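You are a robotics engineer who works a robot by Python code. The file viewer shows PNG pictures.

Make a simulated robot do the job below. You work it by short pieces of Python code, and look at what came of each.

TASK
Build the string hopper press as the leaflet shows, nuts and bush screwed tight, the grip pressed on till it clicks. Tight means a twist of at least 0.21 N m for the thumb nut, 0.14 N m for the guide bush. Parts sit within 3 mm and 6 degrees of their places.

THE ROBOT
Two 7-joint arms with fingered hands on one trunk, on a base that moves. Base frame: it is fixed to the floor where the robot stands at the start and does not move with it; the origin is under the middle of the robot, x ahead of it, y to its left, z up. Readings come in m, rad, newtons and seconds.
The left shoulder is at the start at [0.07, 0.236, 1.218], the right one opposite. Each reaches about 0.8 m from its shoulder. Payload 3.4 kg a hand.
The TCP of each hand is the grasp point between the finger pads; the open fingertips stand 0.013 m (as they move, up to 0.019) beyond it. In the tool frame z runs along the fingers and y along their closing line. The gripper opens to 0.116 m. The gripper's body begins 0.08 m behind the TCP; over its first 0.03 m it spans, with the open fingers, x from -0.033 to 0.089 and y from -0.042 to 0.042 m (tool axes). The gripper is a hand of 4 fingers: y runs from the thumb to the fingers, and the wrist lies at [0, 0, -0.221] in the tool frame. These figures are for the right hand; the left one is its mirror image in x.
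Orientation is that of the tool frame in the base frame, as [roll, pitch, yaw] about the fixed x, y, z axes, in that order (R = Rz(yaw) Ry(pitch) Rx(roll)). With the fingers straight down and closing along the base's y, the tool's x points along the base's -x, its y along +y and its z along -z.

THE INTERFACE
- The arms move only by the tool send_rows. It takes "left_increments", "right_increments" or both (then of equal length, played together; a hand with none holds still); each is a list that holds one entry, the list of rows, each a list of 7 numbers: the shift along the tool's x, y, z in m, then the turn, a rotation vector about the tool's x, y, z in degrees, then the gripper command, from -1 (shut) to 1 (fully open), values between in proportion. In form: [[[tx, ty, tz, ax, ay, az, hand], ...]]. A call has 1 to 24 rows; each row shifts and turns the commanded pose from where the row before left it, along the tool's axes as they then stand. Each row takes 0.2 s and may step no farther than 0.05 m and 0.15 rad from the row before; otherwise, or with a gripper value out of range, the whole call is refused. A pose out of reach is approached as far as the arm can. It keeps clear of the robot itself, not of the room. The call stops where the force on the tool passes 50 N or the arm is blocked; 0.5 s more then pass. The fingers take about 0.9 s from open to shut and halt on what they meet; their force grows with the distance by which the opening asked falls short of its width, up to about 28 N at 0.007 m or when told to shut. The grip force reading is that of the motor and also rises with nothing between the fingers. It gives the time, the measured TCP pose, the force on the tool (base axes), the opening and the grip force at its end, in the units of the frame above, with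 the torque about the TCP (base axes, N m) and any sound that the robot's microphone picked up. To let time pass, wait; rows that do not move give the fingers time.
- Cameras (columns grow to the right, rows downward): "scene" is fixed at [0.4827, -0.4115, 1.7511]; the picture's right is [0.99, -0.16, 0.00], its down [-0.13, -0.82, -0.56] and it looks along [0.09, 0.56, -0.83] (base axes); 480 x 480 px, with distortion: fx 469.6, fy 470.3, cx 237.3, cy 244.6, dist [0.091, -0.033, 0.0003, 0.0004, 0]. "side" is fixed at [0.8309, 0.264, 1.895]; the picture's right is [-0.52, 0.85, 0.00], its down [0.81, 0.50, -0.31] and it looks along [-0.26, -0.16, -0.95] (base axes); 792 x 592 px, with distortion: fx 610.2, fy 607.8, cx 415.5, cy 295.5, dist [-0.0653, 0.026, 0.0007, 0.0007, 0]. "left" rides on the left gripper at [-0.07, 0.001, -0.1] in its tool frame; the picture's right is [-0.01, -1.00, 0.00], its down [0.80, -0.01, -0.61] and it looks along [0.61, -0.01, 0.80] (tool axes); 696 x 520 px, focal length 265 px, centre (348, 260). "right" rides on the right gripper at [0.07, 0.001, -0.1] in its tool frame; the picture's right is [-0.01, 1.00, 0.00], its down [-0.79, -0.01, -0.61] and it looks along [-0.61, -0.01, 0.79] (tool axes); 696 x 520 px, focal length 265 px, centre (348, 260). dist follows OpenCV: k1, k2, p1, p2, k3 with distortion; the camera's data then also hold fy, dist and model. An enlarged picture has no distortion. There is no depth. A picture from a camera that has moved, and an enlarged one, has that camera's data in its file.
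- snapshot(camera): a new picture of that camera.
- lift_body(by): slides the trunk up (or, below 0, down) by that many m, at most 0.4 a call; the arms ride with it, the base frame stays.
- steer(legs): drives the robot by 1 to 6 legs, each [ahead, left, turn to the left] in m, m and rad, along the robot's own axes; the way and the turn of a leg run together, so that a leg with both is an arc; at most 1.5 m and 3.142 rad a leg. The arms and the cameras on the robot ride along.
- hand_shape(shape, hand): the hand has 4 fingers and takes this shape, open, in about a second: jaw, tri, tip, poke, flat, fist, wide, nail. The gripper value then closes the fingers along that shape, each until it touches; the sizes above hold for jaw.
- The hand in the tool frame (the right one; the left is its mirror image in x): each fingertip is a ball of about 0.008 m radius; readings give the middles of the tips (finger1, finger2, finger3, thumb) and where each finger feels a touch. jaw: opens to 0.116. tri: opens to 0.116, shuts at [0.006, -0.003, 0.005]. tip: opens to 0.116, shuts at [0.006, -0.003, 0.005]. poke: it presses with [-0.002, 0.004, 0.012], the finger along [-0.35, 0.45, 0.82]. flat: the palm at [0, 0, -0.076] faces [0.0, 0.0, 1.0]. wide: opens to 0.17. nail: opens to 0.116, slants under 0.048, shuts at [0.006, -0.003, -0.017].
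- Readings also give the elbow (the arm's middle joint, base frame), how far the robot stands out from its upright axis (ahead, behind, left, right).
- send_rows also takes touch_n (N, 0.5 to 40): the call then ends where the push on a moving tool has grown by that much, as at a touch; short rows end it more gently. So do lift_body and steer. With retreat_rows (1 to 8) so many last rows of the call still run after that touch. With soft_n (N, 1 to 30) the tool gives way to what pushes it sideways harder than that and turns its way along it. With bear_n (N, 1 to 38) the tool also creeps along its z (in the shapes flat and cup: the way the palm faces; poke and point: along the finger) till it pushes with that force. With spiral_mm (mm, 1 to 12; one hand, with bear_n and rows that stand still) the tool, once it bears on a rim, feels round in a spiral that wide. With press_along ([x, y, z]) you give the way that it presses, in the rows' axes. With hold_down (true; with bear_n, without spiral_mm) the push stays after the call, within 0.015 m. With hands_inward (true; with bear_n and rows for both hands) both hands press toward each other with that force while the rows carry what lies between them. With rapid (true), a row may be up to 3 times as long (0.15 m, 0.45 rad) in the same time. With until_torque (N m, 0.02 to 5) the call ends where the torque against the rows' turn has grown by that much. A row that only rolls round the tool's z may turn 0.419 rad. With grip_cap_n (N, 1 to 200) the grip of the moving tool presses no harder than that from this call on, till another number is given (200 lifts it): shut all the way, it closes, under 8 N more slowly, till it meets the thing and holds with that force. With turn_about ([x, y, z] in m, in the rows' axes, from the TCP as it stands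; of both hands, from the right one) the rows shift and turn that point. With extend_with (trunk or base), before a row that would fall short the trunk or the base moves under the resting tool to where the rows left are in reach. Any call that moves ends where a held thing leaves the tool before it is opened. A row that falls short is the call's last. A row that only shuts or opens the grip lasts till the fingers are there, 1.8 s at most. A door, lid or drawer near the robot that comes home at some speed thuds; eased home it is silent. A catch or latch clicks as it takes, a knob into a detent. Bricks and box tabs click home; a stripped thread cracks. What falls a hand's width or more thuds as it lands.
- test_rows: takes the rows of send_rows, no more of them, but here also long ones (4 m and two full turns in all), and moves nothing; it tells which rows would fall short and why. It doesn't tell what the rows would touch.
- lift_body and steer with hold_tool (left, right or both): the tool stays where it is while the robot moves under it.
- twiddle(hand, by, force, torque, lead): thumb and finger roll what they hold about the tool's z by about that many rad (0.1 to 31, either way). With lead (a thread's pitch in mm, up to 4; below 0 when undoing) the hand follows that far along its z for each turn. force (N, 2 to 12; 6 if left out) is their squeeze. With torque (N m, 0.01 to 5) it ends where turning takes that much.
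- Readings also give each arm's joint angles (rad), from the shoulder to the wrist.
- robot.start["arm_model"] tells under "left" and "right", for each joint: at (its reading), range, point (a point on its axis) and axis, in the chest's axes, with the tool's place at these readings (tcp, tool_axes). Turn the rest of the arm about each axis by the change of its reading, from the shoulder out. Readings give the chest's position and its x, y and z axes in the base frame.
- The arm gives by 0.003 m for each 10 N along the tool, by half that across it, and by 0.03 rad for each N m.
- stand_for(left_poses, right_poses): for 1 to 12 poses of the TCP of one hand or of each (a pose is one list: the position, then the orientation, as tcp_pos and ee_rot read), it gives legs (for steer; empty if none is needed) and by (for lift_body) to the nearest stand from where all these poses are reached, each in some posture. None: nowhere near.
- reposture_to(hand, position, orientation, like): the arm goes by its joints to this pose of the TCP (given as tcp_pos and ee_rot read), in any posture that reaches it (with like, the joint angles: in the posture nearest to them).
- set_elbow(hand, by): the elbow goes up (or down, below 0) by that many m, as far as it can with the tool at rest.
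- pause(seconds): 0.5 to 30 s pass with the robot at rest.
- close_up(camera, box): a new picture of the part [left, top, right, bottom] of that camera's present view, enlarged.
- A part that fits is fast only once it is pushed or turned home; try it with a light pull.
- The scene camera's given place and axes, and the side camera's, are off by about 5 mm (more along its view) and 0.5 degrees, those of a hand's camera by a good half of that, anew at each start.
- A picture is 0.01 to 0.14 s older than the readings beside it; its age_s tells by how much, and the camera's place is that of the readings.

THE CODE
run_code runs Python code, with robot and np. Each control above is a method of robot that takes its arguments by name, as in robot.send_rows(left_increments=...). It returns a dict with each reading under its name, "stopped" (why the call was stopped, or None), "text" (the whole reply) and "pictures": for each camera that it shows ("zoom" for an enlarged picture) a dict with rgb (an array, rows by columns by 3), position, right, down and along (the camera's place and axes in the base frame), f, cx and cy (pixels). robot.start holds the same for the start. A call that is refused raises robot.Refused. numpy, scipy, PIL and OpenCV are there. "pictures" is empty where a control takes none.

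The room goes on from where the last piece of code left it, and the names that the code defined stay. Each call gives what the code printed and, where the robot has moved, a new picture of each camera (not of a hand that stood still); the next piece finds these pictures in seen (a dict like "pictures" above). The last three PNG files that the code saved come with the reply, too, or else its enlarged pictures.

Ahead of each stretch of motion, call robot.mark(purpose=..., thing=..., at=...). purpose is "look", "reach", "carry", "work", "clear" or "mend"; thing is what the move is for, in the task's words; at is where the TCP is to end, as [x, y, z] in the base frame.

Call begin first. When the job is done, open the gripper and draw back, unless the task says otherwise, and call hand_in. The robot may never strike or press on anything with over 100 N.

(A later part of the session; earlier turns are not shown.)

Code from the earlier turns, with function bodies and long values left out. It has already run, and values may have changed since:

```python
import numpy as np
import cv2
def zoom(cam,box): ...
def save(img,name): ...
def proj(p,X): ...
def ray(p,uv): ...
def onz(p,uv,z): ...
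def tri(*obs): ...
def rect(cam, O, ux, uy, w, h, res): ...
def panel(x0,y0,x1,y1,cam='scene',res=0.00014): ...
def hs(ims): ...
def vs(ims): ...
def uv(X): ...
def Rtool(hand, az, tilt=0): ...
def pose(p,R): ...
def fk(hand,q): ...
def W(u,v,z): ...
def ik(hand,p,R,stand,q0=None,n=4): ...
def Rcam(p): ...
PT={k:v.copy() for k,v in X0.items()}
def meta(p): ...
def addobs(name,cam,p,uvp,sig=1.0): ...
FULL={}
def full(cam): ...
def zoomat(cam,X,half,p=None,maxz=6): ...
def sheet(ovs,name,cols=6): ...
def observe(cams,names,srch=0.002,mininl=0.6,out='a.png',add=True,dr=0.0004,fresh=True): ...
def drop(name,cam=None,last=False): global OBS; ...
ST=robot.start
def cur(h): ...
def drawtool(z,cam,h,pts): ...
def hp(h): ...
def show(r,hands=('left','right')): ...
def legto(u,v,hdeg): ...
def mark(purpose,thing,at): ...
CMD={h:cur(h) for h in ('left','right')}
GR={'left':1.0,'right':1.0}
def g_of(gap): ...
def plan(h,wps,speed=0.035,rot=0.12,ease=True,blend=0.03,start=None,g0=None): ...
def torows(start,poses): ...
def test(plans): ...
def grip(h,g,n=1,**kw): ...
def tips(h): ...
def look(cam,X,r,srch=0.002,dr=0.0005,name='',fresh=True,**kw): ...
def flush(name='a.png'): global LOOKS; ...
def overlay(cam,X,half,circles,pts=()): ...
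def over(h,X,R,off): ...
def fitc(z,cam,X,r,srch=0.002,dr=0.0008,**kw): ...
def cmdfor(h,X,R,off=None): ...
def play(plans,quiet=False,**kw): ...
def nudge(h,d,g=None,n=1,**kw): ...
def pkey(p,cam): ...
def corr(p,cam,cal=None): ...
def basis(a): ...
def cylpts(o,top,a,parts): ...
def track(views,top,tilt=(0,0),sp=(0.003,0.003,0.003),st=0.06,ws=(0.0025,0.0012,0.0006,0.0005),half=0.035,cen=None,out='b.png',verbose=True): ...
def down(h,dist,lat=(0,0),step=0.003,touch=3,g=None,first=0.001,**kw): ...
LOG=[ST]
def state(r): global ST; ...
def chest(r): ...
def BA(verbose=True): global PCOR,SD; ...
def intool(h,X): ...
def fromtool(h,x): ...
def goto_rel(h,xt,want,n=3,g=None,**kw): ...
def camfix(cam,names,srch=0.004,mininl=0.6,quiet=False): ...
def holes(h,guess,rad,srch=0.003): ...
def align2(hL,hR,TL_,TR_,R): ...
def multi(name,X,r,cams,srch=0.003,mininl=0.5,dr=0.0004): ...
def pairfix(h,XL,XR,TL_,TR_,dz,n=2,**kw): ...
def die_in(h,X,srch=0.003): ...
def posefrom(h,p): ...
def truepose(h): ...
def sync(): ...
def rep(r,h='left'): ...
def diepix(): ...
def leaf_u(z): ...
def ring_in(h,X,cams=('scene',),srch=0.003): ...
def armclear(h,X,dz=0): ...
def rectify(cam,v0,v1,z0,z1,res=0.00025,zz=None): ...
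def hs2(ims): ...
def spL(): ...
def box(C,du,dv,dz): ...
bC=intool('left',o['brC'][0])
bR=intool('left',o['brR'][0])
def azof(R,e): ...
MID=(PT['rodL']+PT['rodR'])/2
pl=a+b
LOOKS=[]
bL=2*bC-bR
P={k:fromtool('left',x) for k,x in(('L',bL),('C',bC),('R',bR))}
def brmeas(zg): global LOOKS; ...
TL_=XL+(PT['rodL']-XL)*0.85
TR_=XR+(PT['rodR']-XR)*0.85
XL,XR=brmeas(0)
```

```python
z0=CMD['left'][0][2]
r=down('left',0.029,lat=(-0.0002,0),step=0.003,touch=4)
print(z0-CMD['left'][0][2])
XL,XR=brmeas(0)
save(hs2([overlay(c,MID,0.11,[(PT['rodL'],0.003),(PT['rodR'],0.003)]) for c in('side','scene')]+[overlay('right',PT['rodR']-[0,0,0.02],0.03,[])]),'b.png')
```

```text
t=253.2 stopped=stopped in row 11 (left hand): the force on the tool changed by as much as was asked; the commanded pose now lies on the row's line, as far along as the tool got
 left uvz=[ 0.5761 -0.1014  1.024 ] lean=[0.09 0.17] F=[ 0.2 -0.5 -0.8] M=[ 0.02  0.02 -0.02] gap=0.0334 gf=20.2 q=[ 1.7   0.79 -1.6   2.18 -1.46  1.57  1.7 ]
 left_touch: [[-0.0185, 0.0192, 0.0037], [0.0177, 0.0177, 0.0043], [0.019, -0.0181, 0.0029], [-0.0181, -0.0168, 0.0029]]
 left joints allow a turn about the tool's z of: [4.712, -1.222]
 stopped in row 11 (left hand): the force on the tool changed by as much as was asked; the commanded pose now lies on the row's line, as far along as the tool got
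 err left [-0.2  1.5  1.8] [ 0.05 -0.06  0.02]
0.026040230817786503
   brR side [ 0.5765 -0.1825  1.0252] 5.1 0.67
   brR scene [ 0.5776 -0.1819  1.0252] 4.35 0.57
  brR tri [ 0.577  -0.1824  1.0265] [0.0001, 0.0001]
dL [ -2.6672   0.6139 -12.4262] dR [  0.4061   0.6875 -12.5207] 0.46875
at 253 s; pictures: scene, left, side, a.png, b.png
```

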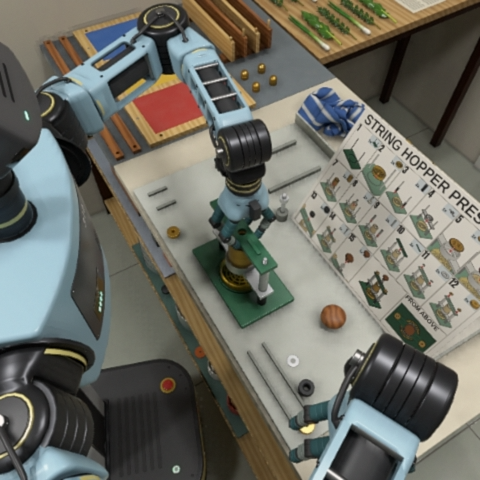

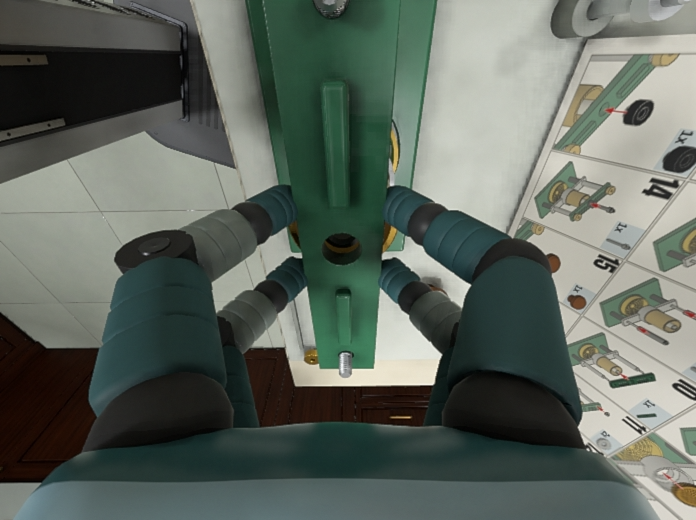

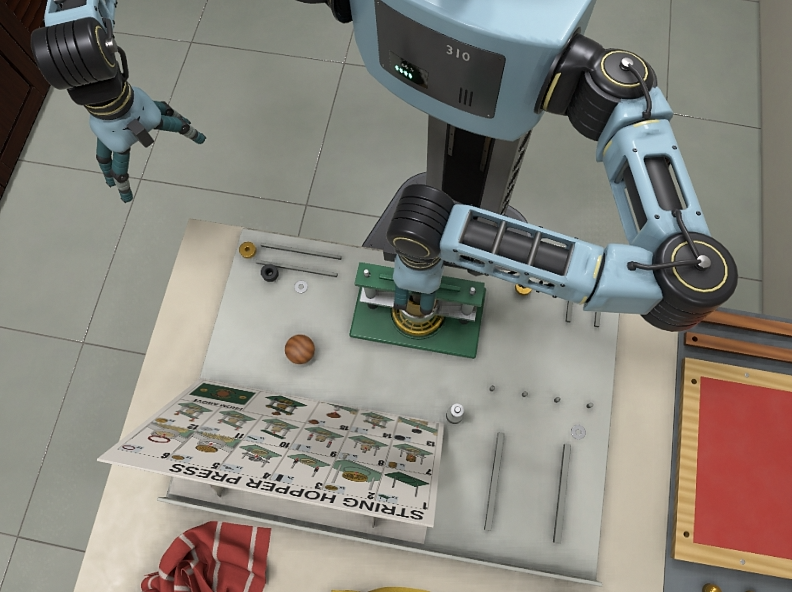

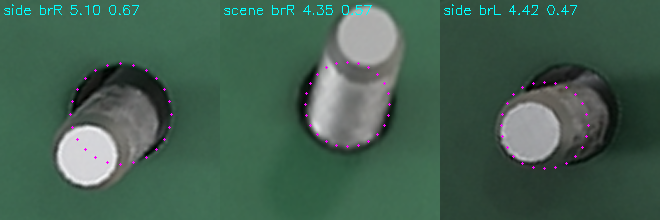

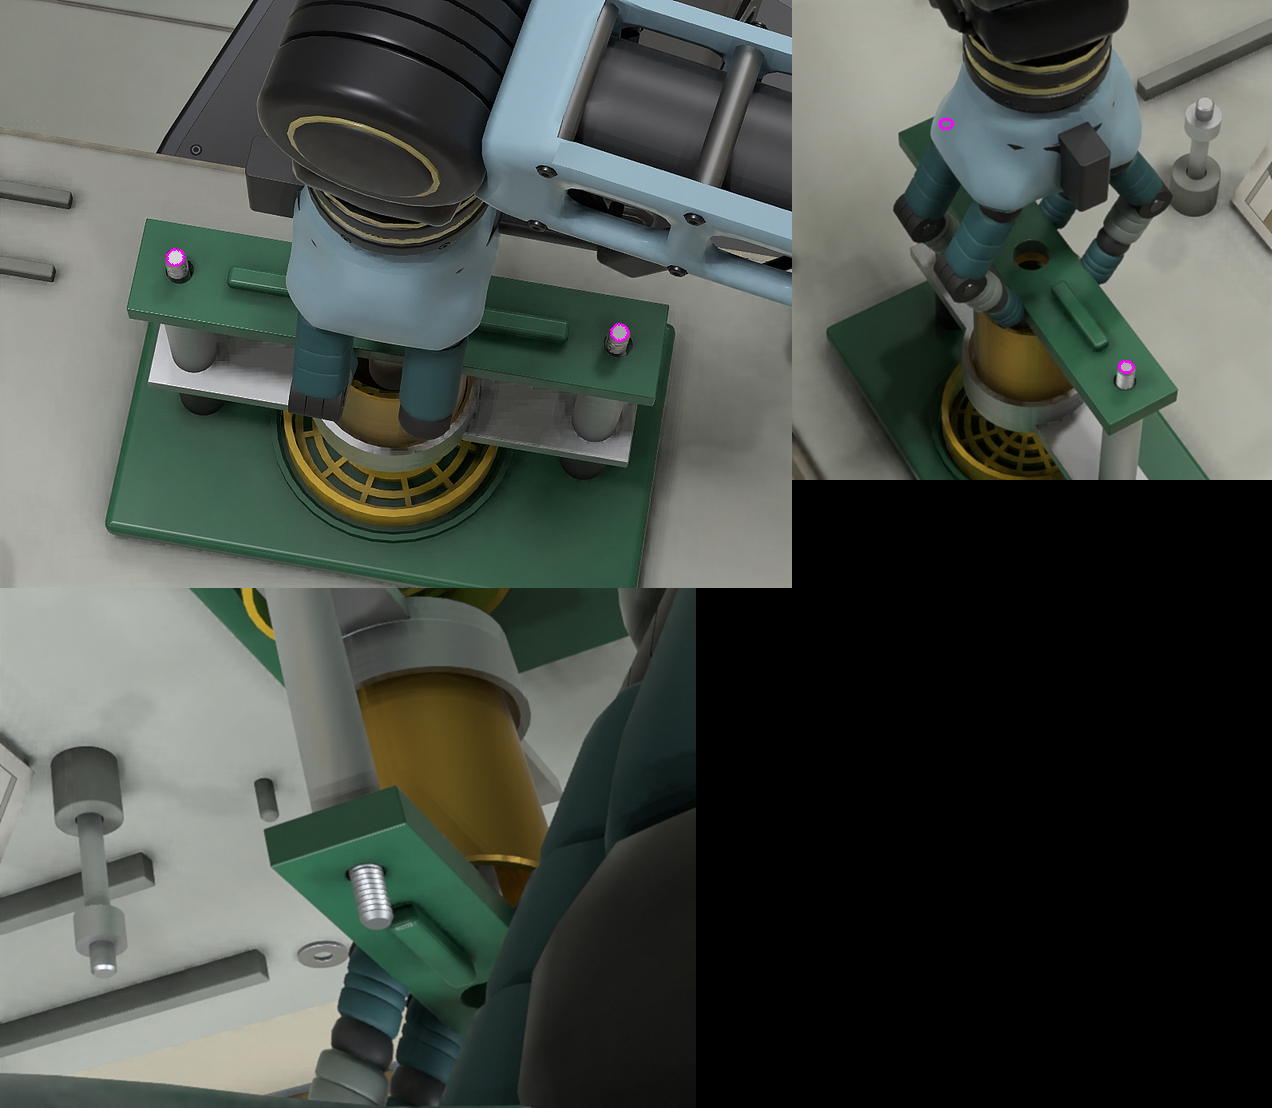

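```python
p,R=CMD['left']
mark('clear','bridge',p+[0,0,0.055])
r=grip('left',g_of(0.054),quiet=True)
p,R=CMD['left']
r=play({'left':plan('left',[(p+[0,0,0.058],None,g_of(0.07))],speed=0.025)})
print(type(LOG),len(LOG),type(LOG[0]))
for e in LOG:
    d=e if isinstance(e,dict) else e[-1]
    for h in('left','right'):
        if d.get(h+'_shape')=='nail':
            print(d['time'],h,uv(np.array(d[h+'_tcp_pos'])),d[h+'_finger_gap'],d[h+'_grasp_force'],d[h+'_force'],np.round(d[h+'_fingertips'],4).tolist(),d.get(h+'_touch'))
```

```text
0.0611, 0.0056], [0.019, -0.0629, 0.0054], [-0.0185, -0.0607, 0.0068]] None
100.9 left [0.5763 0.1036 0.8651] 0.051 0.1 [0.4, -0.2, 0.0] [[-0.019, 0.0285, -0.0098], [0.0189, 0.0268, -0.0107], [0.0186, -0.0283, -0.0111], [-0.0193, -0.0289, -0.0123]] None
101.6 left [0.5768 0.1056 0.8663] 0.0567 0.0 [-0.1, 0.4, 0.1] [[-0.0197, 0.0358, -0.0082], [0.0187, 0.0364, -0.0074], [0.0189, -0.0358, -0.0088], [-0.019, -0.0361, -0.0073]] None
102.6 left [0.5787 0.1053 0.8601] 0.0502 0.1 [-0.7, 0.0, 0.8] [[-0.0184, 0.0243, -0.012], [0.0183, 0.0249, -0.0128], [0.0194, -0.0249, -0.0105], [-0.0191, -0.0246, -0.0132]] [[-0.0155, 0.0223, -0.0034], [0.015, 0.0233, -0.0044], [0.0153, -0.0228, -0.0053], [-0.0152, -0.0229, -0.005]]
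103.5 left [0.5787 0.1044 0.8591] 0.0496 0.1 [-2.5, 0.4, 3.0] [[-0.0184, 0.0294, -0.0124], [0.0192, 0.0302, -0.012], [0.0184, -0.0301, -0.0115], [-0.0191, -0.0297, -0.0115]] [[-0.0192, 0.0298, -0.0033], [0.018, 0.0298, -0.0036], [0.0172, -0.029, -0.0033], None]
104.7 left [0.579  0.1061 0.8561] 0.0426 2.9 [-1.4, 0.1, 3.3] [[-0.019, 0.0246, -0.0151], [0.0187, 0.0261, -0.0155], [0.0194, -0.0251, -0.0153], [-0.0187, -0.0249, -0.0145]] [[-0.0161, 0.0218, -0.0102], [0.0161, 0.0229, -0.0102], [0.0158, -0.0215, -0.0104], [-0.0161, -0.021, -0.0094]]
105.9 left [0.5788 0.1062 0.8566] 0.0443 4.6 [-0.6, -0.4, 3.0] [[-0.019, 0.0246, -0.0151], [0.0187, 0.0261, -0.0155], [0.0189, -0.0255, -0.0151], [-0.0189, -0.0255, -0.0137]] [[-0.0151, 0.0201, -0.0104], [0.0155, 0.0218, -0.0101], [0.0162, -0.0224, -0.0099], [-0.0164, -0.022, -0.009]]
106.7 left [0.5786 0.1061 0.856 ] 0.0437 1.2 [-0.5, 0.7, 8.2] [[-0.019, 0.0246, -0.0151], [0.0187, 0.0261, -0.0155], [0.0189, -0.0255, -0.0151], [-0.0194, -0.0268, -0.0149]] [[-0.0162, 0.0224, -0.0094], [0.017, 0.0233, -0.0092], [0.0158, -0.0238, -0.0091], [-0.0165, -0.0251, -0.0077]]
107.6 left [0.5777 0.104  0.8556] 0.0417 4.4 [-0.9, 0.8, 7.9] [[-0.0191, 0.0251, -0.0162], [0.0185, 0.0254, -0.0148], [0.0189, -0.0255, -0.0151], [-0.0194, -0.0268, -0.0149]] [[-0.0161, 0.0204, -0.0111], [0.0161, 0.0214, -0.0097], [0.0153, -0.0225, -0.0103], [-0.0168, -0.0236, -0.0093]]
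108.8 left [0.5776 0.1039 0.8556] 0.0415 4.7 [-1.0, 0.4, 9.4] [[-0.0191, 0.0251, -0.0162], [0.0188, 0.0247, -0.0155], [0.0189, -0.0255, -0.0151], [-0.0194, -0.0268, -0.0149]] [[-0.0163, 0.0214, -0.011], [0.0162, 0.0223, -0.0106], [0.0164, -0.0219, -0.0115], [-0.0172, -0.0228, -0.009]]
110.4 left [0.5798 0.105  0.8622] 0.043 11.7 [-0.1, 0.2, -1.0] [[-0.0188, 0.0246, -0.0147], [0.0187, 0.0248, -0.0146], [0.0189, -0.0255, -0.0151], [-0.0189, -0.0244, -0.0153]] [[-0.0138, 0.0223, -0.0065], [0.0156, 0.0233, -0.0066], [0.0136, -0.0246, -0.0057], [-0.0141, -0.0243, -0.0057]]
112.4 left [0.5798 0.1049 0.862 ] 0.0429 12.0 [-0.2, -0.8, 0.0] [[-0.0188, 0.0246, -0.0147], [0.0187, 0.0248, -0.0146], [0.0189, -0.0255, -0.0151], [-0.0189, -0.0244, -0.0153]] [[-0.0144, 0.0233, -0.0069], [0.0139, 0.0232, -0.0072], [0.0141, -0.0252, -0.0056], [-0.0142, -0.0235, -0.0062]]
114.6 left [0.5787 0.1041 0.9118] 0.0429 12.4 [0.3, 0.2, -0.1] [[-0.0188, 0.0246, -0.0147], [0.0187, 0.0248, -0.0146], [0.0189, -0.0255, -0.0151], [-0.0189, -0.0244, -0.0153]] [[-0.0146, 0.0231, -0.0071], [0.0149, 0.0233, -0.0068], [0.0137, -0.0245, -0.0057], [-0.0135, -0.0244, -0.0058]]
118.2 left [0.5798 0.0716 1.0446] 0.0429 12.5 [-0.8, 0.1, -0.2] [[-0.0188, 0.0246, -0.0147], [0.0187, 0.0248, -0.0146], [0.0189, -0.0255, -0.0151], [-0.0189, -0.0244, -0.0153]] [[-0.0143, 0.0233, -0.0066], [0.0154, 0.0225, -0.0062], [0.0143, -0.024, -0.0057], [-0.0137, -0.0237, -0.0061]]
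122.3 left [ 0.5766 -0.0676  1.0565] 0.0441 12.0 [0.1, 0.4, -0.6] [[-0.0189, 0.0248, -0.0146], [0.0194, 0.024, -0.0154], [0.0189, -0.0263, -0.0141], [-0.0188, -0.0249, -0.0143]] [[-0.0135, 0.0233, -0.0077], [0.015, 0.0236, -0.0075], [0.0138, -0.0253, -0.0063], [-0.0142, -0.025, -0.0048]]
126.1 left [ 0.575  -0.1038  0.95  ] 0.044 12.4 [0.2, -0.1, 0.0] [[-0.0189, 0.0248, -0.0146], [0.0191, 0.0254, -0.0145], [0.0192, -0.0257, -0.0152], [-0.0188, -0.0249, -0.0143]] [[-0.0138, 0.0226, -0.0067], [0.0149, 0.0229, -0.0079], [0.014, -0.0248, -0.0059], [-0.0138, -0.024, -0.0044]]
127.3 left [ 0.574  -0.1038  0.9431] 0.0441 11.5 [0.2, 0.1, -0.2] [[-0.0186, 0.0251, -0.015], [0.0191, 0.0254, -0.0145], [0.0192, -0.0257, -0.0152], [-0.0188, -0.0249, -0.0143]] [[-0.0127, 0.023, -0.0053], [0.0148, 0.0222, -0.0075], [0.0131, -0.025, -0.0063], [-0.0148, -0.024, -0.0049]]
128.2 left [ 0.5742 -0.1045  0.9438] 0.0478 0.0 [-0.6, 0.9, 2.5] [[-0.0178, 0.0257, -0.014], [0.0189, 0.0256, -0.0134], [0.0191, -0.0267, -0.0126], [-0.0185, -0.0271, -0.0126]] [None, [0.0198, 0.0254, -0.0046], [0.0197, -0.0268, -0.0048], [-0.0207, -0.0263, -0.0037]]
129.2 left [ 0.5748 -0.1039  0.9544] 0.049 0.1 [0.3, -0.1, -0.1] [[-0.0186, 0.0275, -0.0132], [0.0191, 0.029, -0.013], [0.0193, -0.029, -0.0116], [-0.019, -0.029, -0.0129]] None
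132.7 left [ 0.7023 -0.1253  0.8691] 0.0576 0.1 [0.2, -0.1, 0.6] [[-0.0189, 0.0377, -0.0074], [0.0192, 0.0363, -0.0092], [0.0193, -0.0367, -0.0071], [-0.0189, -0.0364, -0.0063]] None
133.8 left [ 0.7015 -0.1292  0.8613] 0.0526 0.1 [-0.2, 0.2, 0.2] [[-0.0192, 0.0309, -0.0102], [0.0186, 0.0308, -0.0097], [0.0184, -0.0307, -0.0099], [-0.0194, -0.0308, -0.011]] None
134.8 left [ 0.7009 -0.1302  0.8597] 0.0507 0.1 [-0.2, -0.5, 4.5] [[-0.0192, 0.0308, -0.0111], [0.0193, 0.0312, -0.0123], [0.0197, -0.031, -0.0113], [-0.0186, -0.0304, -0.0123]] [[-0.0196, 0.0311, -0.0016], [0.0162, 0.0302, -0.0026], [0.0181, -0.032, -0.002], None]
136.0 left [ 0.7017 -0.1289  0.8561] 0.0432 4.3 [-1.3, 0.2, 6.7] [[-0.0192, 0.0252, -0.0155], [0.0194, 0.0261, -0.0153], [0.0195, -0.0259, -0.015], [-0.0187, -0.0262, -0.0147]] [[-0.015, 0.0235, -0.0078], [0.0146, 0.0244, -0.008], [0.015, -0.0236, -0.0078], [-0.0152, -0.0241, -0.0084]]
137.0 left [ 0.7005 -0.1295  0.8562] 0.0413 0.6 [0.3, 0.0, 4.7] [[-0.0192, 0.0269, -0.0154], [0.0188, 0.0258, -0.0159], [0.0189, -0.0273, -0.0145], [-0.0187, -0.0262, -0.0147]] [[-0.0157, 0.0229, -0.0104], [0.0162, 0.0237, -0.01], [0.016, -0.0234, -0.0101], [-0.0173, -0.0232, -0.0088]]
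138.3 left [ 0.7005 -0.1294  0.8559] 0.038 9.5 [1.5, 0.3, 5.3] [[-0.0192, 0.0255, -0.0159], [0.0188, 0.0258, -0.0159], [0.0193, -0.0262, -0.016], [-0.0192, -0.0258, -0.0161]] [[-0.0151, 0.0244, -0.0079], [0.0153, 0.0244, -0.0082], [0.0151, -0.0233, -0.0072], [-0.015, -0.0236, -0.0085]]
139.8 left [ 0.7027 -0.1281  0.8604] 0.0381 9.2 [0.1, 0.9, 0.6] [[-0.0192, 0.0255, -0.0159], [0.0188, 0.0258, -0.0159], [0.0193, -0.0262, -0.016], [-0.0192, -0.0258, -0.0161]] [[-0.0139, 0.0239, -0.008], [0.0151, 0.0242, -0.0083], [0.0155, -0.0237, -0.0076], [-0.014, -0.0235, -0.0082]]
143.2 left [ 0.6814 -0.1035  0.9605] 0.038 9.5 [-0.3, 0.0, -0.4] [[-0.0192, 0.0255, -0.0159], [0.0188, 0.0258, -0.0159], [0.0193, -0.0262, -0.016], [-0.0188, -0.0248, -0.0163]] [[-0.0145, 0.0241, -0.0075], [0.0142, 0.0251, -0.0082], [0.014, -0.024, -0.0072], [-0.0143, -0.0244, -0.0077]]
146.7 left [ 0.5756 -0.1028  0.9475] 0.038 9.1 [-0.1, -0.9, 0.6] [[-0.0192, 0.0255, -0.0159], [0.0188, 0.0258, -0.0159], [0.0193, -0.0262, -0.016], [-0.0188, -0.0248, -0.0163]] [[-0.0137, 0.0239, -0.0087], [0.0142, 0.0251, -0.0068], [0.0134, -0.0241, -0.0085], [-0.0133, -0.0229, -0.0082]]
147.8 left [ 0.5764 -0.1025  0.9426] 0.038 9.0 [-0.2, 0.2, 1.0] [[-0.0192, 0.0255, -0.0159], [0.0188, 0.0258, -0.0159], [0.0193, -0.0262, -0.016], [-0.0188, -0.0248, -0.0163]] [[-0.0136, 0.0239, -0.0068], [0.0149, 0.0246, -0.0068], [0.0151, -0.0253, -0.0071], [-0.0138, -0.0244, -0.0078]]
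149.0 left [ 0.5763 -0.1036  0.9437] 0.0478 0.0 [0.0, 0.6, 7.8] [[-0.0193, 0.0276, -0.013], [0.0191, 0.0276, -0.013], [0.0193, -0.0283, -0.0136], [-0.0192, -0.0275, -0.0136]] [[-0.017, 0.0265, -0.0044], [0.0201, 0.0283, -0.0035], [0.0166, -0.0268, -0.0039], [-0.0151, -0.0272, -0.0039]]
150.3 left [ 0.5755 -0.1015  0.9805] 0.0601 0.1 [-0.8, -1.1, -1.1] [[-0.0189, 0.0381, -0.0063], [0.0192, 0.0382, -0.0061], [0.0195, -0.0374, -0.0059], [-0.0189, -0.0371, -0.0057]] None
at 256 s; pictures: scene, left, side
```

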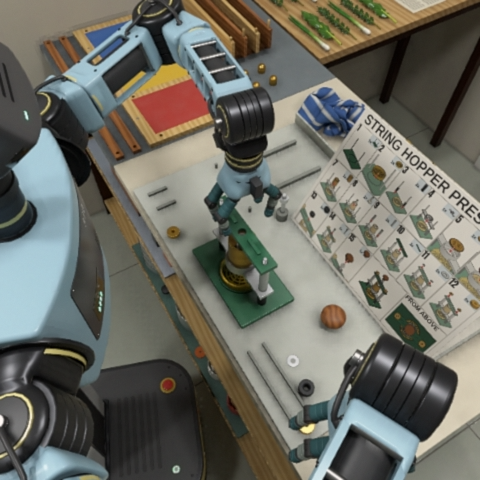

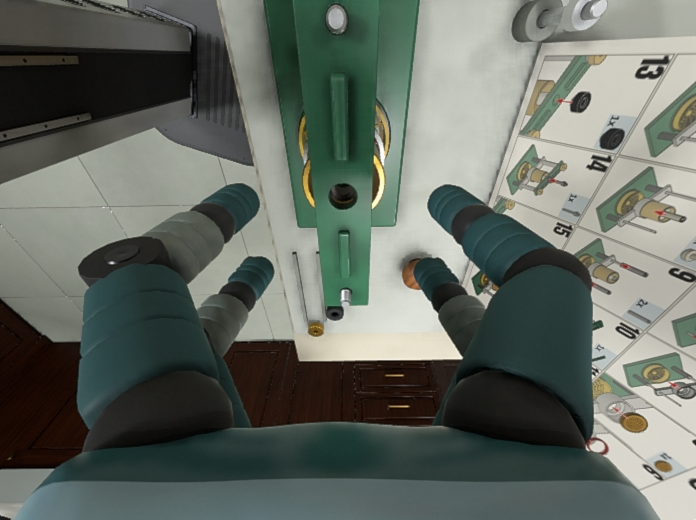

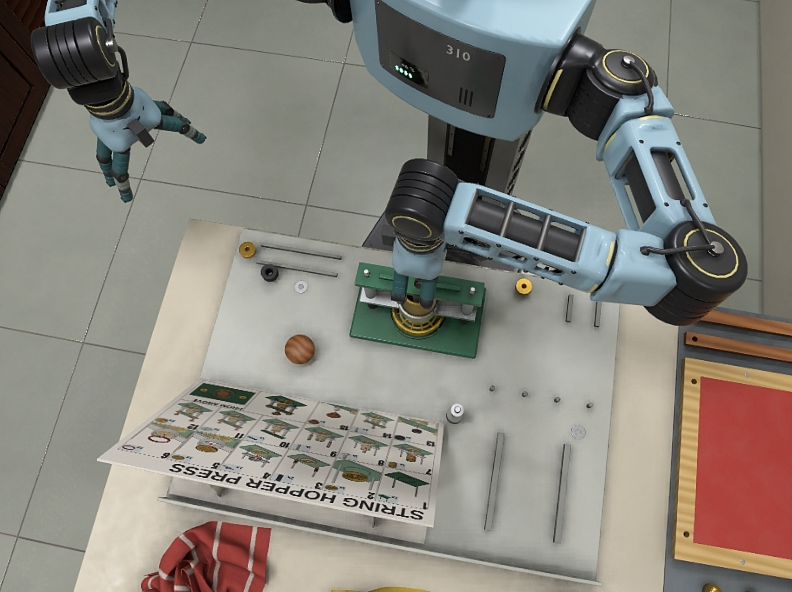

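```python
mark('reach','washer',PT['washL'])
r=state(robot.steer(legs=[legto(0.19,-0.09,0)]));sync();show(r,['left','right']);print(ST['robot x, y, heading'],uv(np.r_[ST['robot x, y, heading'][:2],0]))
def ortho(cam,C,half,z,res=0.0003):
    zz=zoomat(cam,C,half*1.1,full(cam));n=int(2*half/res);c=uv(C)
    U,V=np.meshgrid(c[0]+np.linspace(half,-half,n),c[1]+np.linspace(half,-half,n),indexing='ij')
    P=U[...,None]*W(1,0,0)+V[...,None]*W(0,1,0)+np.array([0,0,z])
    q=proj(corr(zz,cam),P.reshape(-1,3)).reshape(n,n,2).astype(np.float32)
    im=cv2.remap(zz['rgb'],q[...,0],q[...,1],cv2.INTER_CUBIC)
    for k in np.arange(-half,half+1e-6,0.01):
        i=int(round((half-k)/res));cv2.line(im,(i,0),(i,6),(255,0,0),1);cv2.line(im,(0,i),(6,i),(255,0,0),1)
    return im
save(hs([ortho('side',PT['washL'],0.09,0.862),ortho('scene',PT['washL'],0.09,0.862)]),'a.png')
save(hs([ortho('side',PT['washR']+W(0,-0.04,0),0.09,0.862),ortho('right',PT['washR']+W(0,-0.04,0),0.09,0.862)]),'b.png')
```

```text
t=257.3 stopped=None
 left uvz=[0.5596 0.0221 1.0819] lean=[-0.02  0.17] F=[-0.6  0.2  0.1] M=[-0.03 -0.02 -0.01] gap=0.0699 gf=0.1 q=[ 1.79  0.78 -1.5   2.13 -1.32  1.68  1.7 ]
 right uvz=[ 0.6077 -0.3901  1.1252] lean=[0.17 0.07] F=[-0.2  0.1  0.1] M=[-0.01 -0.02 -0.01] gap=0.116 gf=0.0 q=[ 1.82  1.18 -1.44  1.93 -1.35  1.87  1.05]
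[0.2092, -0.0182, 0.363] [ 0.1883 -0.0928  0.    ]
at 257 s; pictures: scene, right, left, side, a.png, b.png
```

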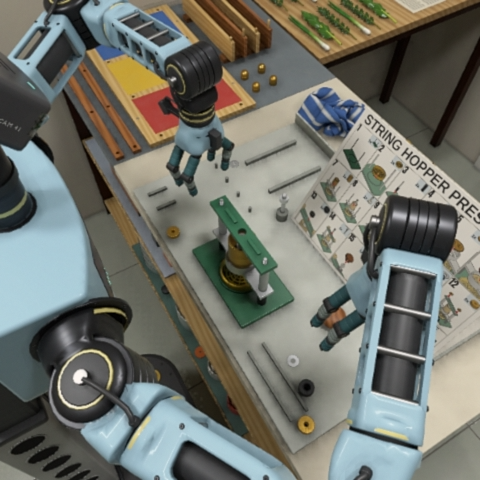

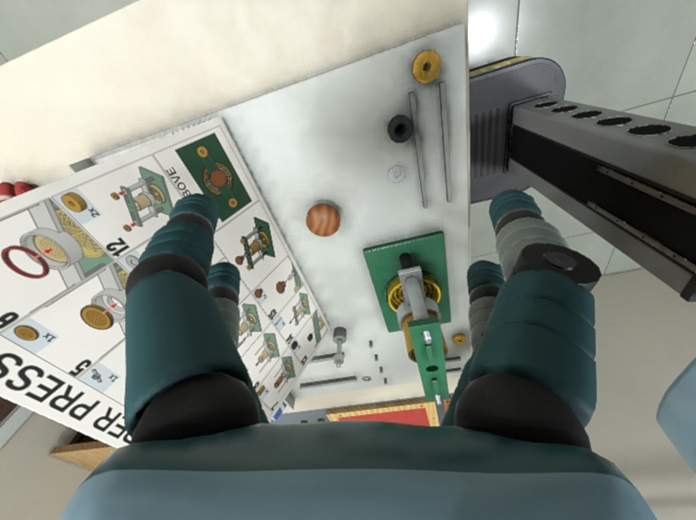

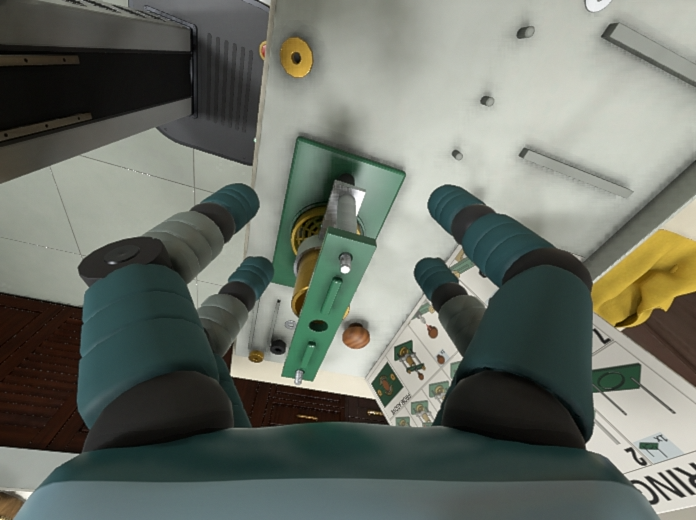

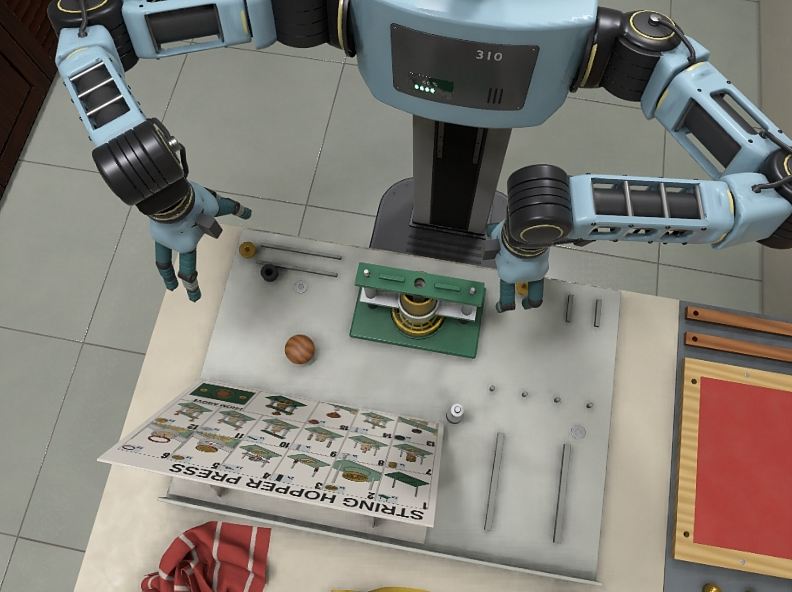

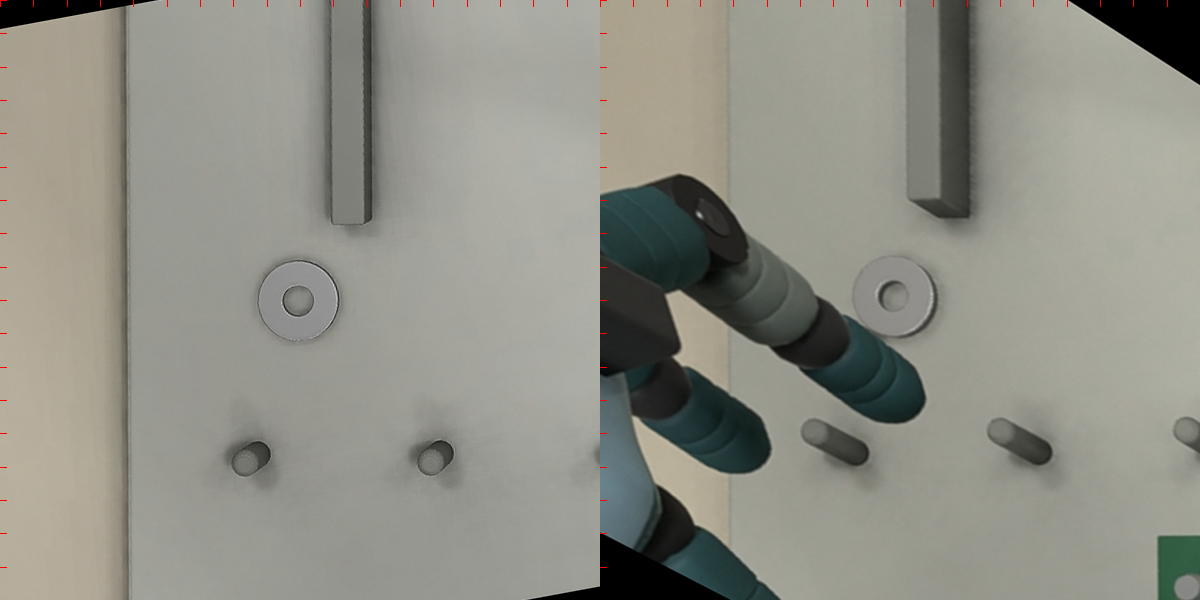

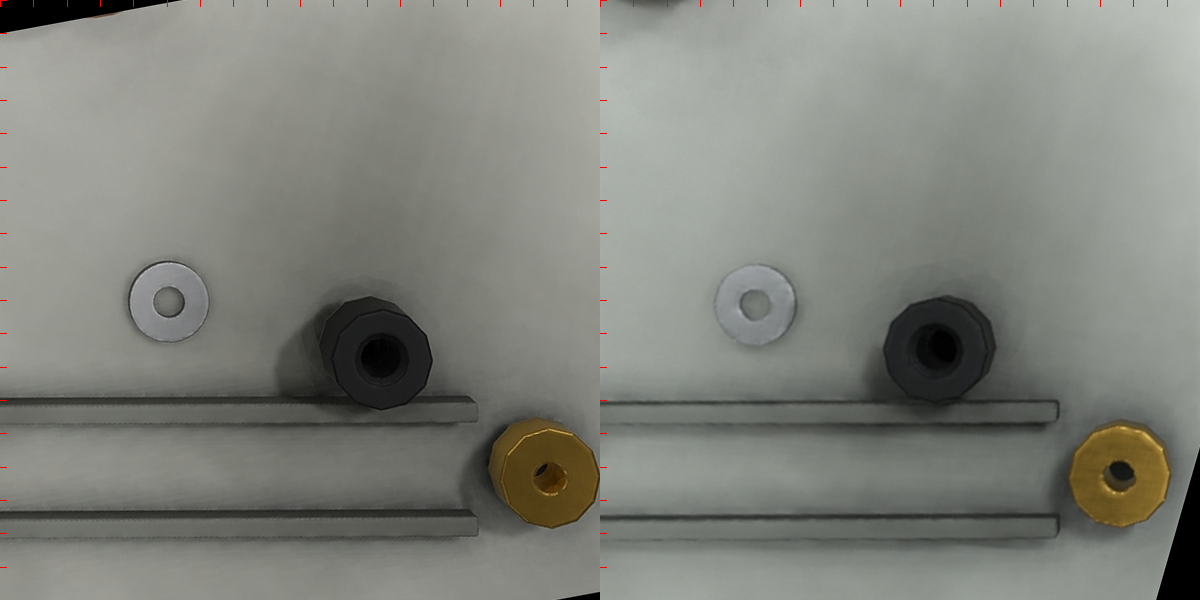

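```python
for h in('left','right'):
    r=state(robot.hand_shape(shape='nail',hand=h));GR[h]=1.0
sync()
RWL=Rtool('left',95);RWR=Rtool('right',-150)
NAIL={'left':np.array([-0.019,0,-0.0095]),'right':np.array([0.019,0,-0.0095])}
TL=cmdfor('left',np.r_[PT['washL'][:2],0.862+0.022],RWL,NAIL['left']);TR=cmdfor('right',np.r_[PT['washR'][:2],0.862+0.022],RWR,NAIL['right'])
print(uv(TL),uv(TR))
mark('reach','washers',TL)
pL=plan('left',[(W(0.63,0.10,1.05),Rtool('left',103),g_of(0.06)),(TL+[0,0,0.06],RWL,g_of(0.039)),(TL,RWL,g_of(0.036))],speed=0.028,blend=0.04)
pR=plan('right',[(TR+W(0.005,-0.03,0.16),Rtool('right',-135),g_of(0.06)),(TR+[0,0,0.06],RWR,g_of(0.039)),(TR,RWR,g_of(0.036))],speed=0.024,blend=0.04)
print(len(pL),len(pR));test({'left':pL,'right':pR})
r=play({'left':pL,'right':pR},grip_cap_n=8)
print(ST['left_fingertips'],ST['right_fingertips'])
```

```text
[0.7325 0.1756 0.8745] [ 0.5823 -0.3077  0.8745]
14 13
left (14 rows): every row is in reach
left fingertips at the last pose, as now bent (base frame): [[0.551, 0.417, 0.868], [0.567, 0.383, 0.868], [0.686, 0.441, 0.868], [0.669, 0.475, 0.868]]
right (13 rows): every row is in reach
right fingertips at the last pose, as now bent (base frame): [[0.592, -0.051, 0.87], [0.616, -0.022, 0.87], [0.719, -0.104, 0.87], [0.696, -0.133, 0.87]]
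t=262.4 stopped=None
 left uvz=[0.7327 0.1765 0.874 ] lean=[-0.1   0.11] F=[-0.5 -0.9  0.5] M=[-0.03 -0.02  0.  ] gap=0.0367 gf=0.1 q=[ 1.41  0.8  -1.7   1.38 -1.64  1.31  0.69]
 right uvz=[ 0.5829 -0.309   0.8751] lean=[-0.02 -0.19] F=[ 0.2 -0.2  0. ] M=[-0.01  0.05  0.01] gap=0.0356 gf=0.1 q=[ 1.39  1.04 -1.75  2.08 -1.82  1.33  2.11]
 left joints allow a turn about the tool's z of: [3.665, -2.269]
 right joints allow a turn about the tool's z of: [0.873, -5.061]
 err left [ 0.3  1.  -0.5] [ 0.11  0.1  -0.15]
 err right [ 0.6 -1.3  0.6] [-0.19  0.02  0.04]
[[-0.0191, 0.0246, -0.0169], [0.0186, 0.0246, -0.0162], [0.0187, -0.0247, -0.0175], [-0.0192, -0.0256, -0.0166]] [[0.0191, 0.0249, -0.0165], [-0.0187, 0.0252, -0.0167], [-0.0193, -0.0251, -0.0175], [0.0196, -0.0243, -0.0171]]
at 262 s; pictures: scene, right, left, side
```

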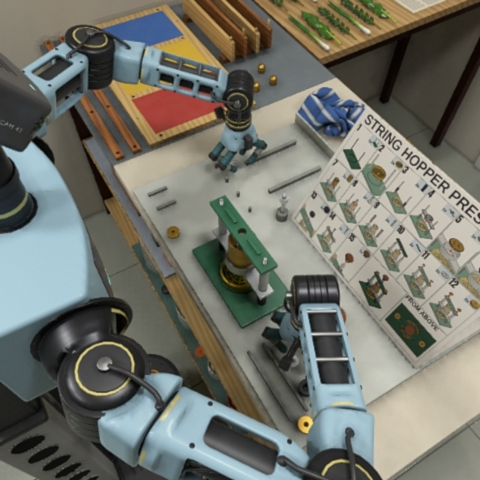

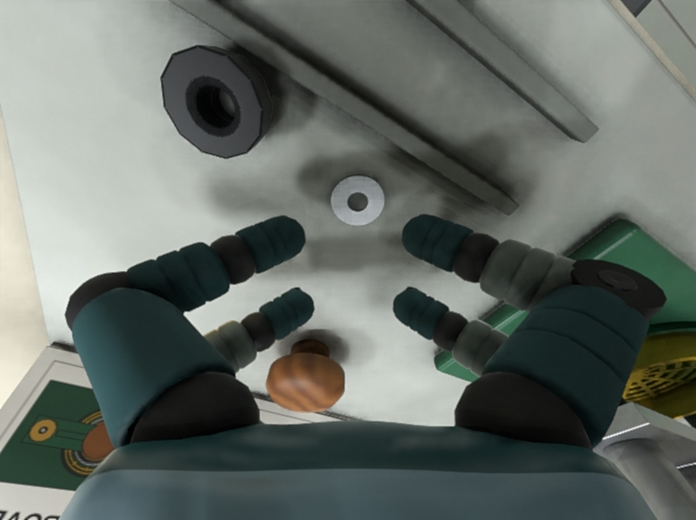

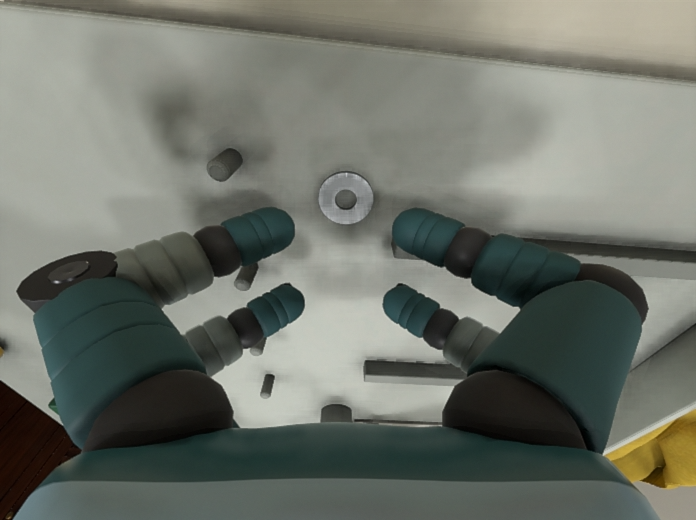

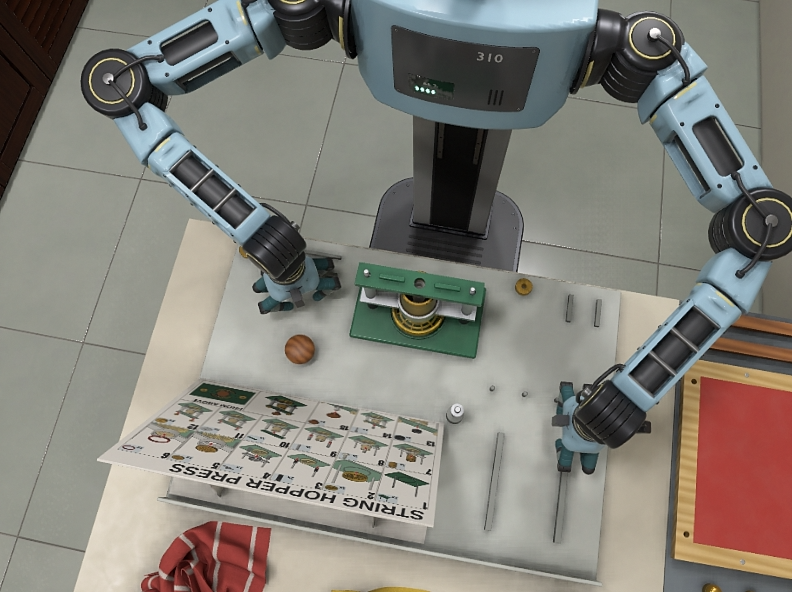

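```python
p=full('left');pc=corr(p,'left');pt,Rt=truepose('left')
def onx(h,px,x):
    pc=corr(FULL[h],h);pt,Rt=truepose(h)
    d=np.array(pc['right'])*(px[0]-pc['cx'])/pc['f']+np.array(pc['down'])*(px[1]-pc['cy'])/pc['f']+np.array(pc['along'])
    o=Rt.T@(pc['position']-pt);d=Rt.T@d;return o+d*(x-o[0])/d[0]
for px in [(273,229),(215,251),(68,285),(415,229),(466,252),(615,290)]: print(px,onx('left',px,-0.019))
for px in [(290,300),(243,327),(400,300),(440,327)]: print(px,onx('left',px,0.019))
LOOKS=[]
for h,k in(('left','washL'),('right','washR')):
    camfix(h,[k,'bush'] if h=='right' else [k])
    print(h,intool(h,PT[k]))
flush()
pegB=PT['washL']+W(-0.0465,-0.0417,0);pegB[2]=0.877
print('pegB',intool('left',pegB),'barend',intool('left',np.r_[(PT['washL']+W(0.025,-0.0115,0))[:2],0.874]),intool('left',np.r_[(PT['washL']+W(0.06,-0.0215,0))[:2],0.874]))
save(hs([overlay('left',pegB,0.03,[(pegB,0.004)]),overlay('scene',pegB+[0,0,0.02],0.06,[(pegB,0.004)])]),'b.png')
```

```text
(273, 229) [-0.019   0.0247 -0.0148]
(215, 251) [-0.019   0.0397 -0.0283]
(68, 285) [-0.019   0.072  -0.0441]
(415, 229) [-0.019  -0.0254 -0.0142]
(466, 252) [-0.019  -0.0387 -0.0279]
(615, 290) [-0.019  -0.072  -0.0447]
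(290, 300) [ 0.019   0.0239 -0.0125]
(243, 327) [ 0.019   0.0401 -0.0275]
(400, 300) [ 0.019  -0.0252 -0.0121]
(440, 327) [ 0.019  -0.0391 -0.0269]
camfix left ['washL'] shift uvz [-0.1  0.1 -0. ] rot [ 0. -0. -0.] res mm 0.0
left [-0.0183 -0.0007  0.0109]
camfix right ['washR'] shift uvz [ 0.6 -0.9  0. ] rot [-0.  -0.2 -0. ] res mm 0.03
right [0.0191 0.0022 0.0097]
pegB [ 0.0192  0.0492 -0.0019] barend [-0.0047 -0.0246  0.0012] [ 0.0083 -0.0586  0.0011]
at 262 s; pictures: a.png, b.png
```

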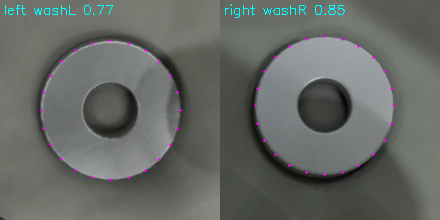

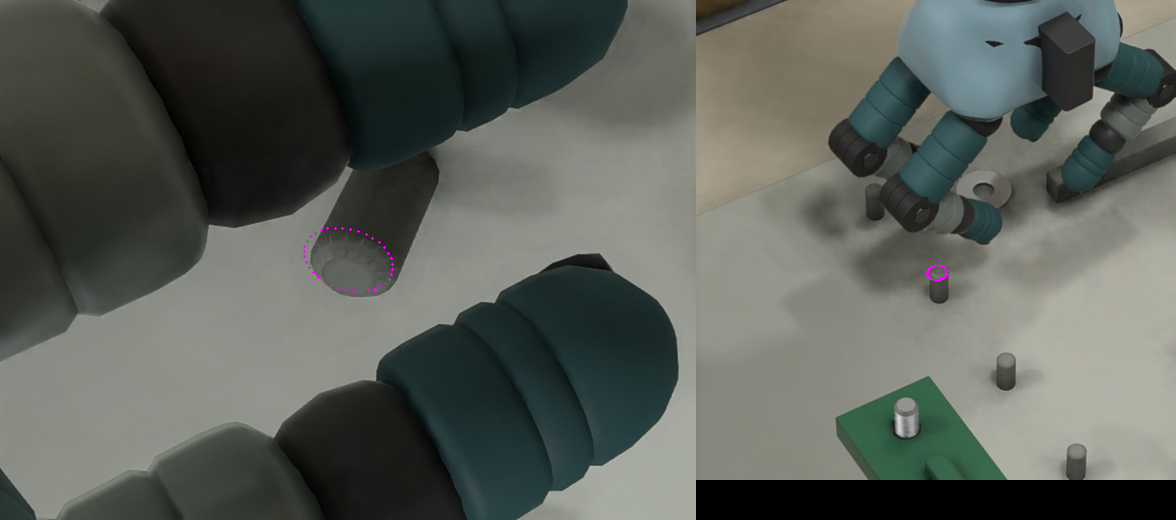

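```python
NAIL={'left':np.array([-0.019,0,-0.008]),'right':np.array([0.019,0,-0.008])}
RWL=Rtool('left',95,-4.5);RWR=Rtool('right',-150,-2)
pls={}
for h,k,R in(('left','washL',RWL),('right','washR',RWR)):
    off=CMD[h][0]-truepose(h)[0]
    T=cmdfor(h,np.r_[PT[k][:2],0.862+0.0045],R,NAIL[h])+off
    pls[h]=plan(h,[(T,R,g_of(0.032))],speed=0.008,rot=0.04)
r=play(pls,touch_n=3)
LOOKS=[]
for h,k in(('left','washL'),('right','washR')):
    camfix(h,[k,'bush'] if h=='right' else [k])
    print(h,intool(h,PT[k]),uv(fromtool(h,NAIL[h])-PT[k])*1000,ST[h+'_fingertips'])
flush()
```

```text
t=263.7 stopped=None
 left uvz=[0.7326 0.1751 0.8579] lean=[ 0.65 -4.48] F=[-0.  -0.3 -0.2] M=[ 0.01 -0.04 -0.01] gap=0.0325 gf=0.0 q=[ 1.36  0.82 -1.68  1.35 -1.59  1.23  0.63]
 right uvz=[ 0.5814 -0.3084  0.8598] lean=[1.99 0.9 ] F=[ 0.5 -0.3 -0.2] M=[-0.01 -0.01 -0.01] gap=0.0326 gf=0.1 q=[ 1.38  1.05 -1.8   2.09 -1.88  1.25  2.14]
 left joints allow a turn about the tool's z of: [3.491, -2.269]
 right joints allow a turn about the tool's z of: [0.873, -5.061]
 err left [-0.   0.1 -2.1] [-0.   -0.26 -0.08]
 err right [-0.5 -1.8  0.6] [-0.09 -0.26 -0.31]
camfix left ['washL'] shift uvz [ 0.3 -0.   0. ] rot [-0.   0.1  0. ] res mm 0.01
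left [-0.0199  0.0005 -0.0066] [ 0.5337 -0.7248  1.515 ] [[-0.0192, 0.024, -0.0167], [0.0186, 0.0244, -0.0174], [0.0186, -0.0244, -0.0183], [-0.0191, -0.024, -0.0171]]
camfix right ['washR'] shift uvz [0.3 0.1 0.2] rot [-0.1 -0.  -0. ] res mm 0.01
right [ 0.0189  0.0007 -0.0051] [ 0.1761 -0.6642  2.8878] [[0.0197, 0.0234, -0.0169], [-0.0192, 0.0245, -0.0174], [-0.0197, -0.0245, -0.0167], [0.0185, -0.0248, -0.0175]]
at 264 s; pictures: scene, right, left, side, a.png
```

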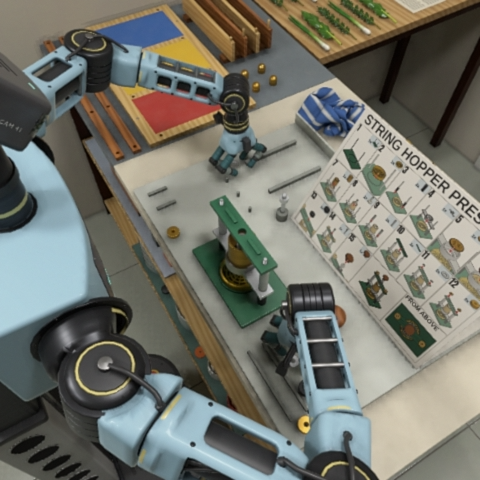

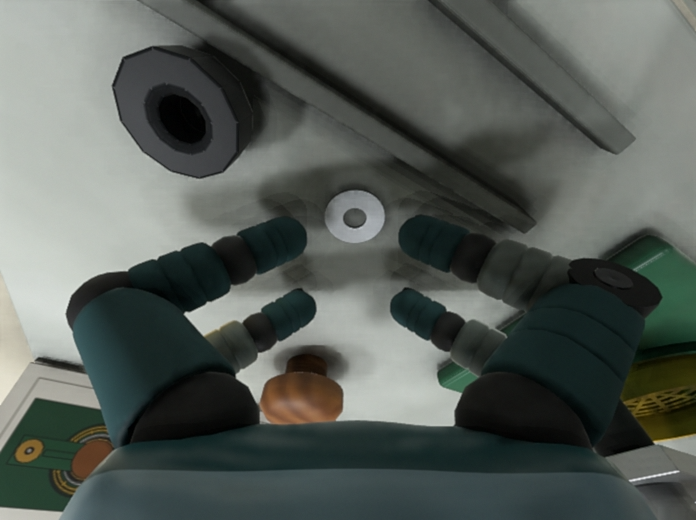

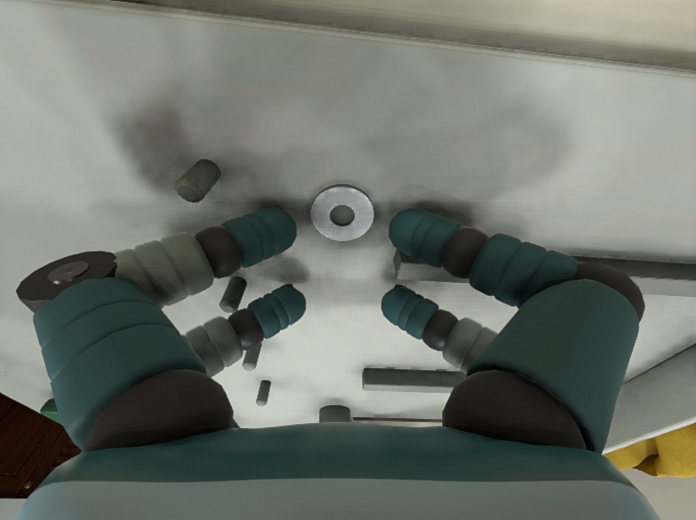

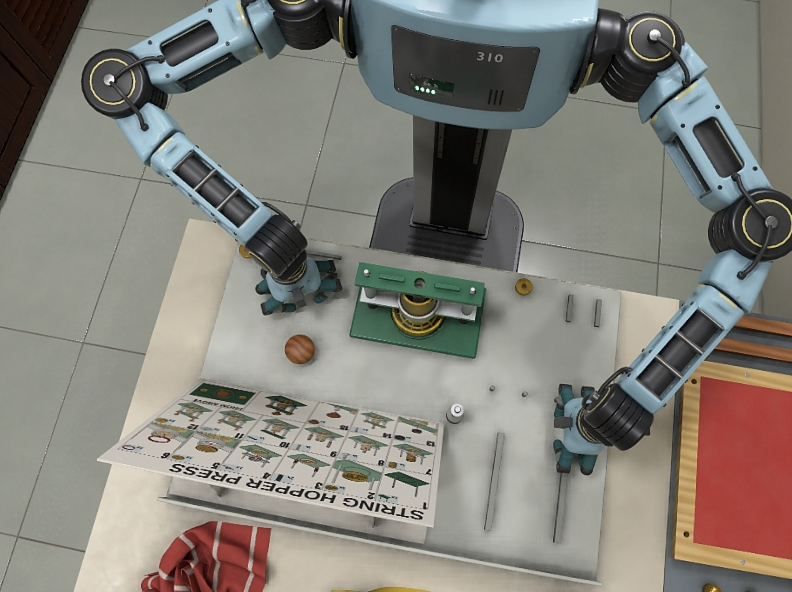

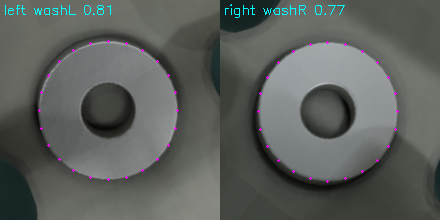

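```python
mark('reach','washer',CMD['right'][0]-[0,0,0.005])
p,R=CMD['right'];g=GR['right']
r=play({'right':[(p-[0,0,d],R,g) for d in(0.002,0.004,0.0045,0.0045,0.0045)]},bear_n=4)
print(ST['right_fingertips'])
camfix('right',['washR','bush']);print(intool('right',PT['washR']))
```

```text
t=265.3 stopped=None
 right uvz=[ 0.5824 -0.3088  0.8533] lean=[1.85 0.69] F=[-0.5 -2.8  6.8] M=[-0.11  0.08  0.08] gap=0.0322 gf=0.1 q=[ 1.36  1.04 -1.8   2.08 -1.89  1.24  2.14]
 left_mean force: [0.1, 0.16, 0.57]
 right_mean force: [0.29, -1.2, 5.42]
 right_touch: [[0.0239, 0.0234, -0.007], -, -, [0.0225, -0.0232, -0.0075]]
 right joints allow a turn about the tool's z of: [0.873, -5.236]
 err right [-0.1 -0.3 -1.8] [-0.13  0.02  0.1 ]
[[0.0192, 0.024, -0.0186], [-0.0192, 0.0245, -0.0174], [-0.0197, -0.0245, -0.0167], [0.0185, -0.024, -0.0169]]
camfix right ['washR'] shift uvz [-0.8 -0.4 -0.6] rot [ 0.2  0.  -0. ] res mm 0.03
[ 0.019   0.0011 -0.012 ]
at 265 s; pictures: scene, right, side, 1491_zoom.png, 1492_zoom.png
```

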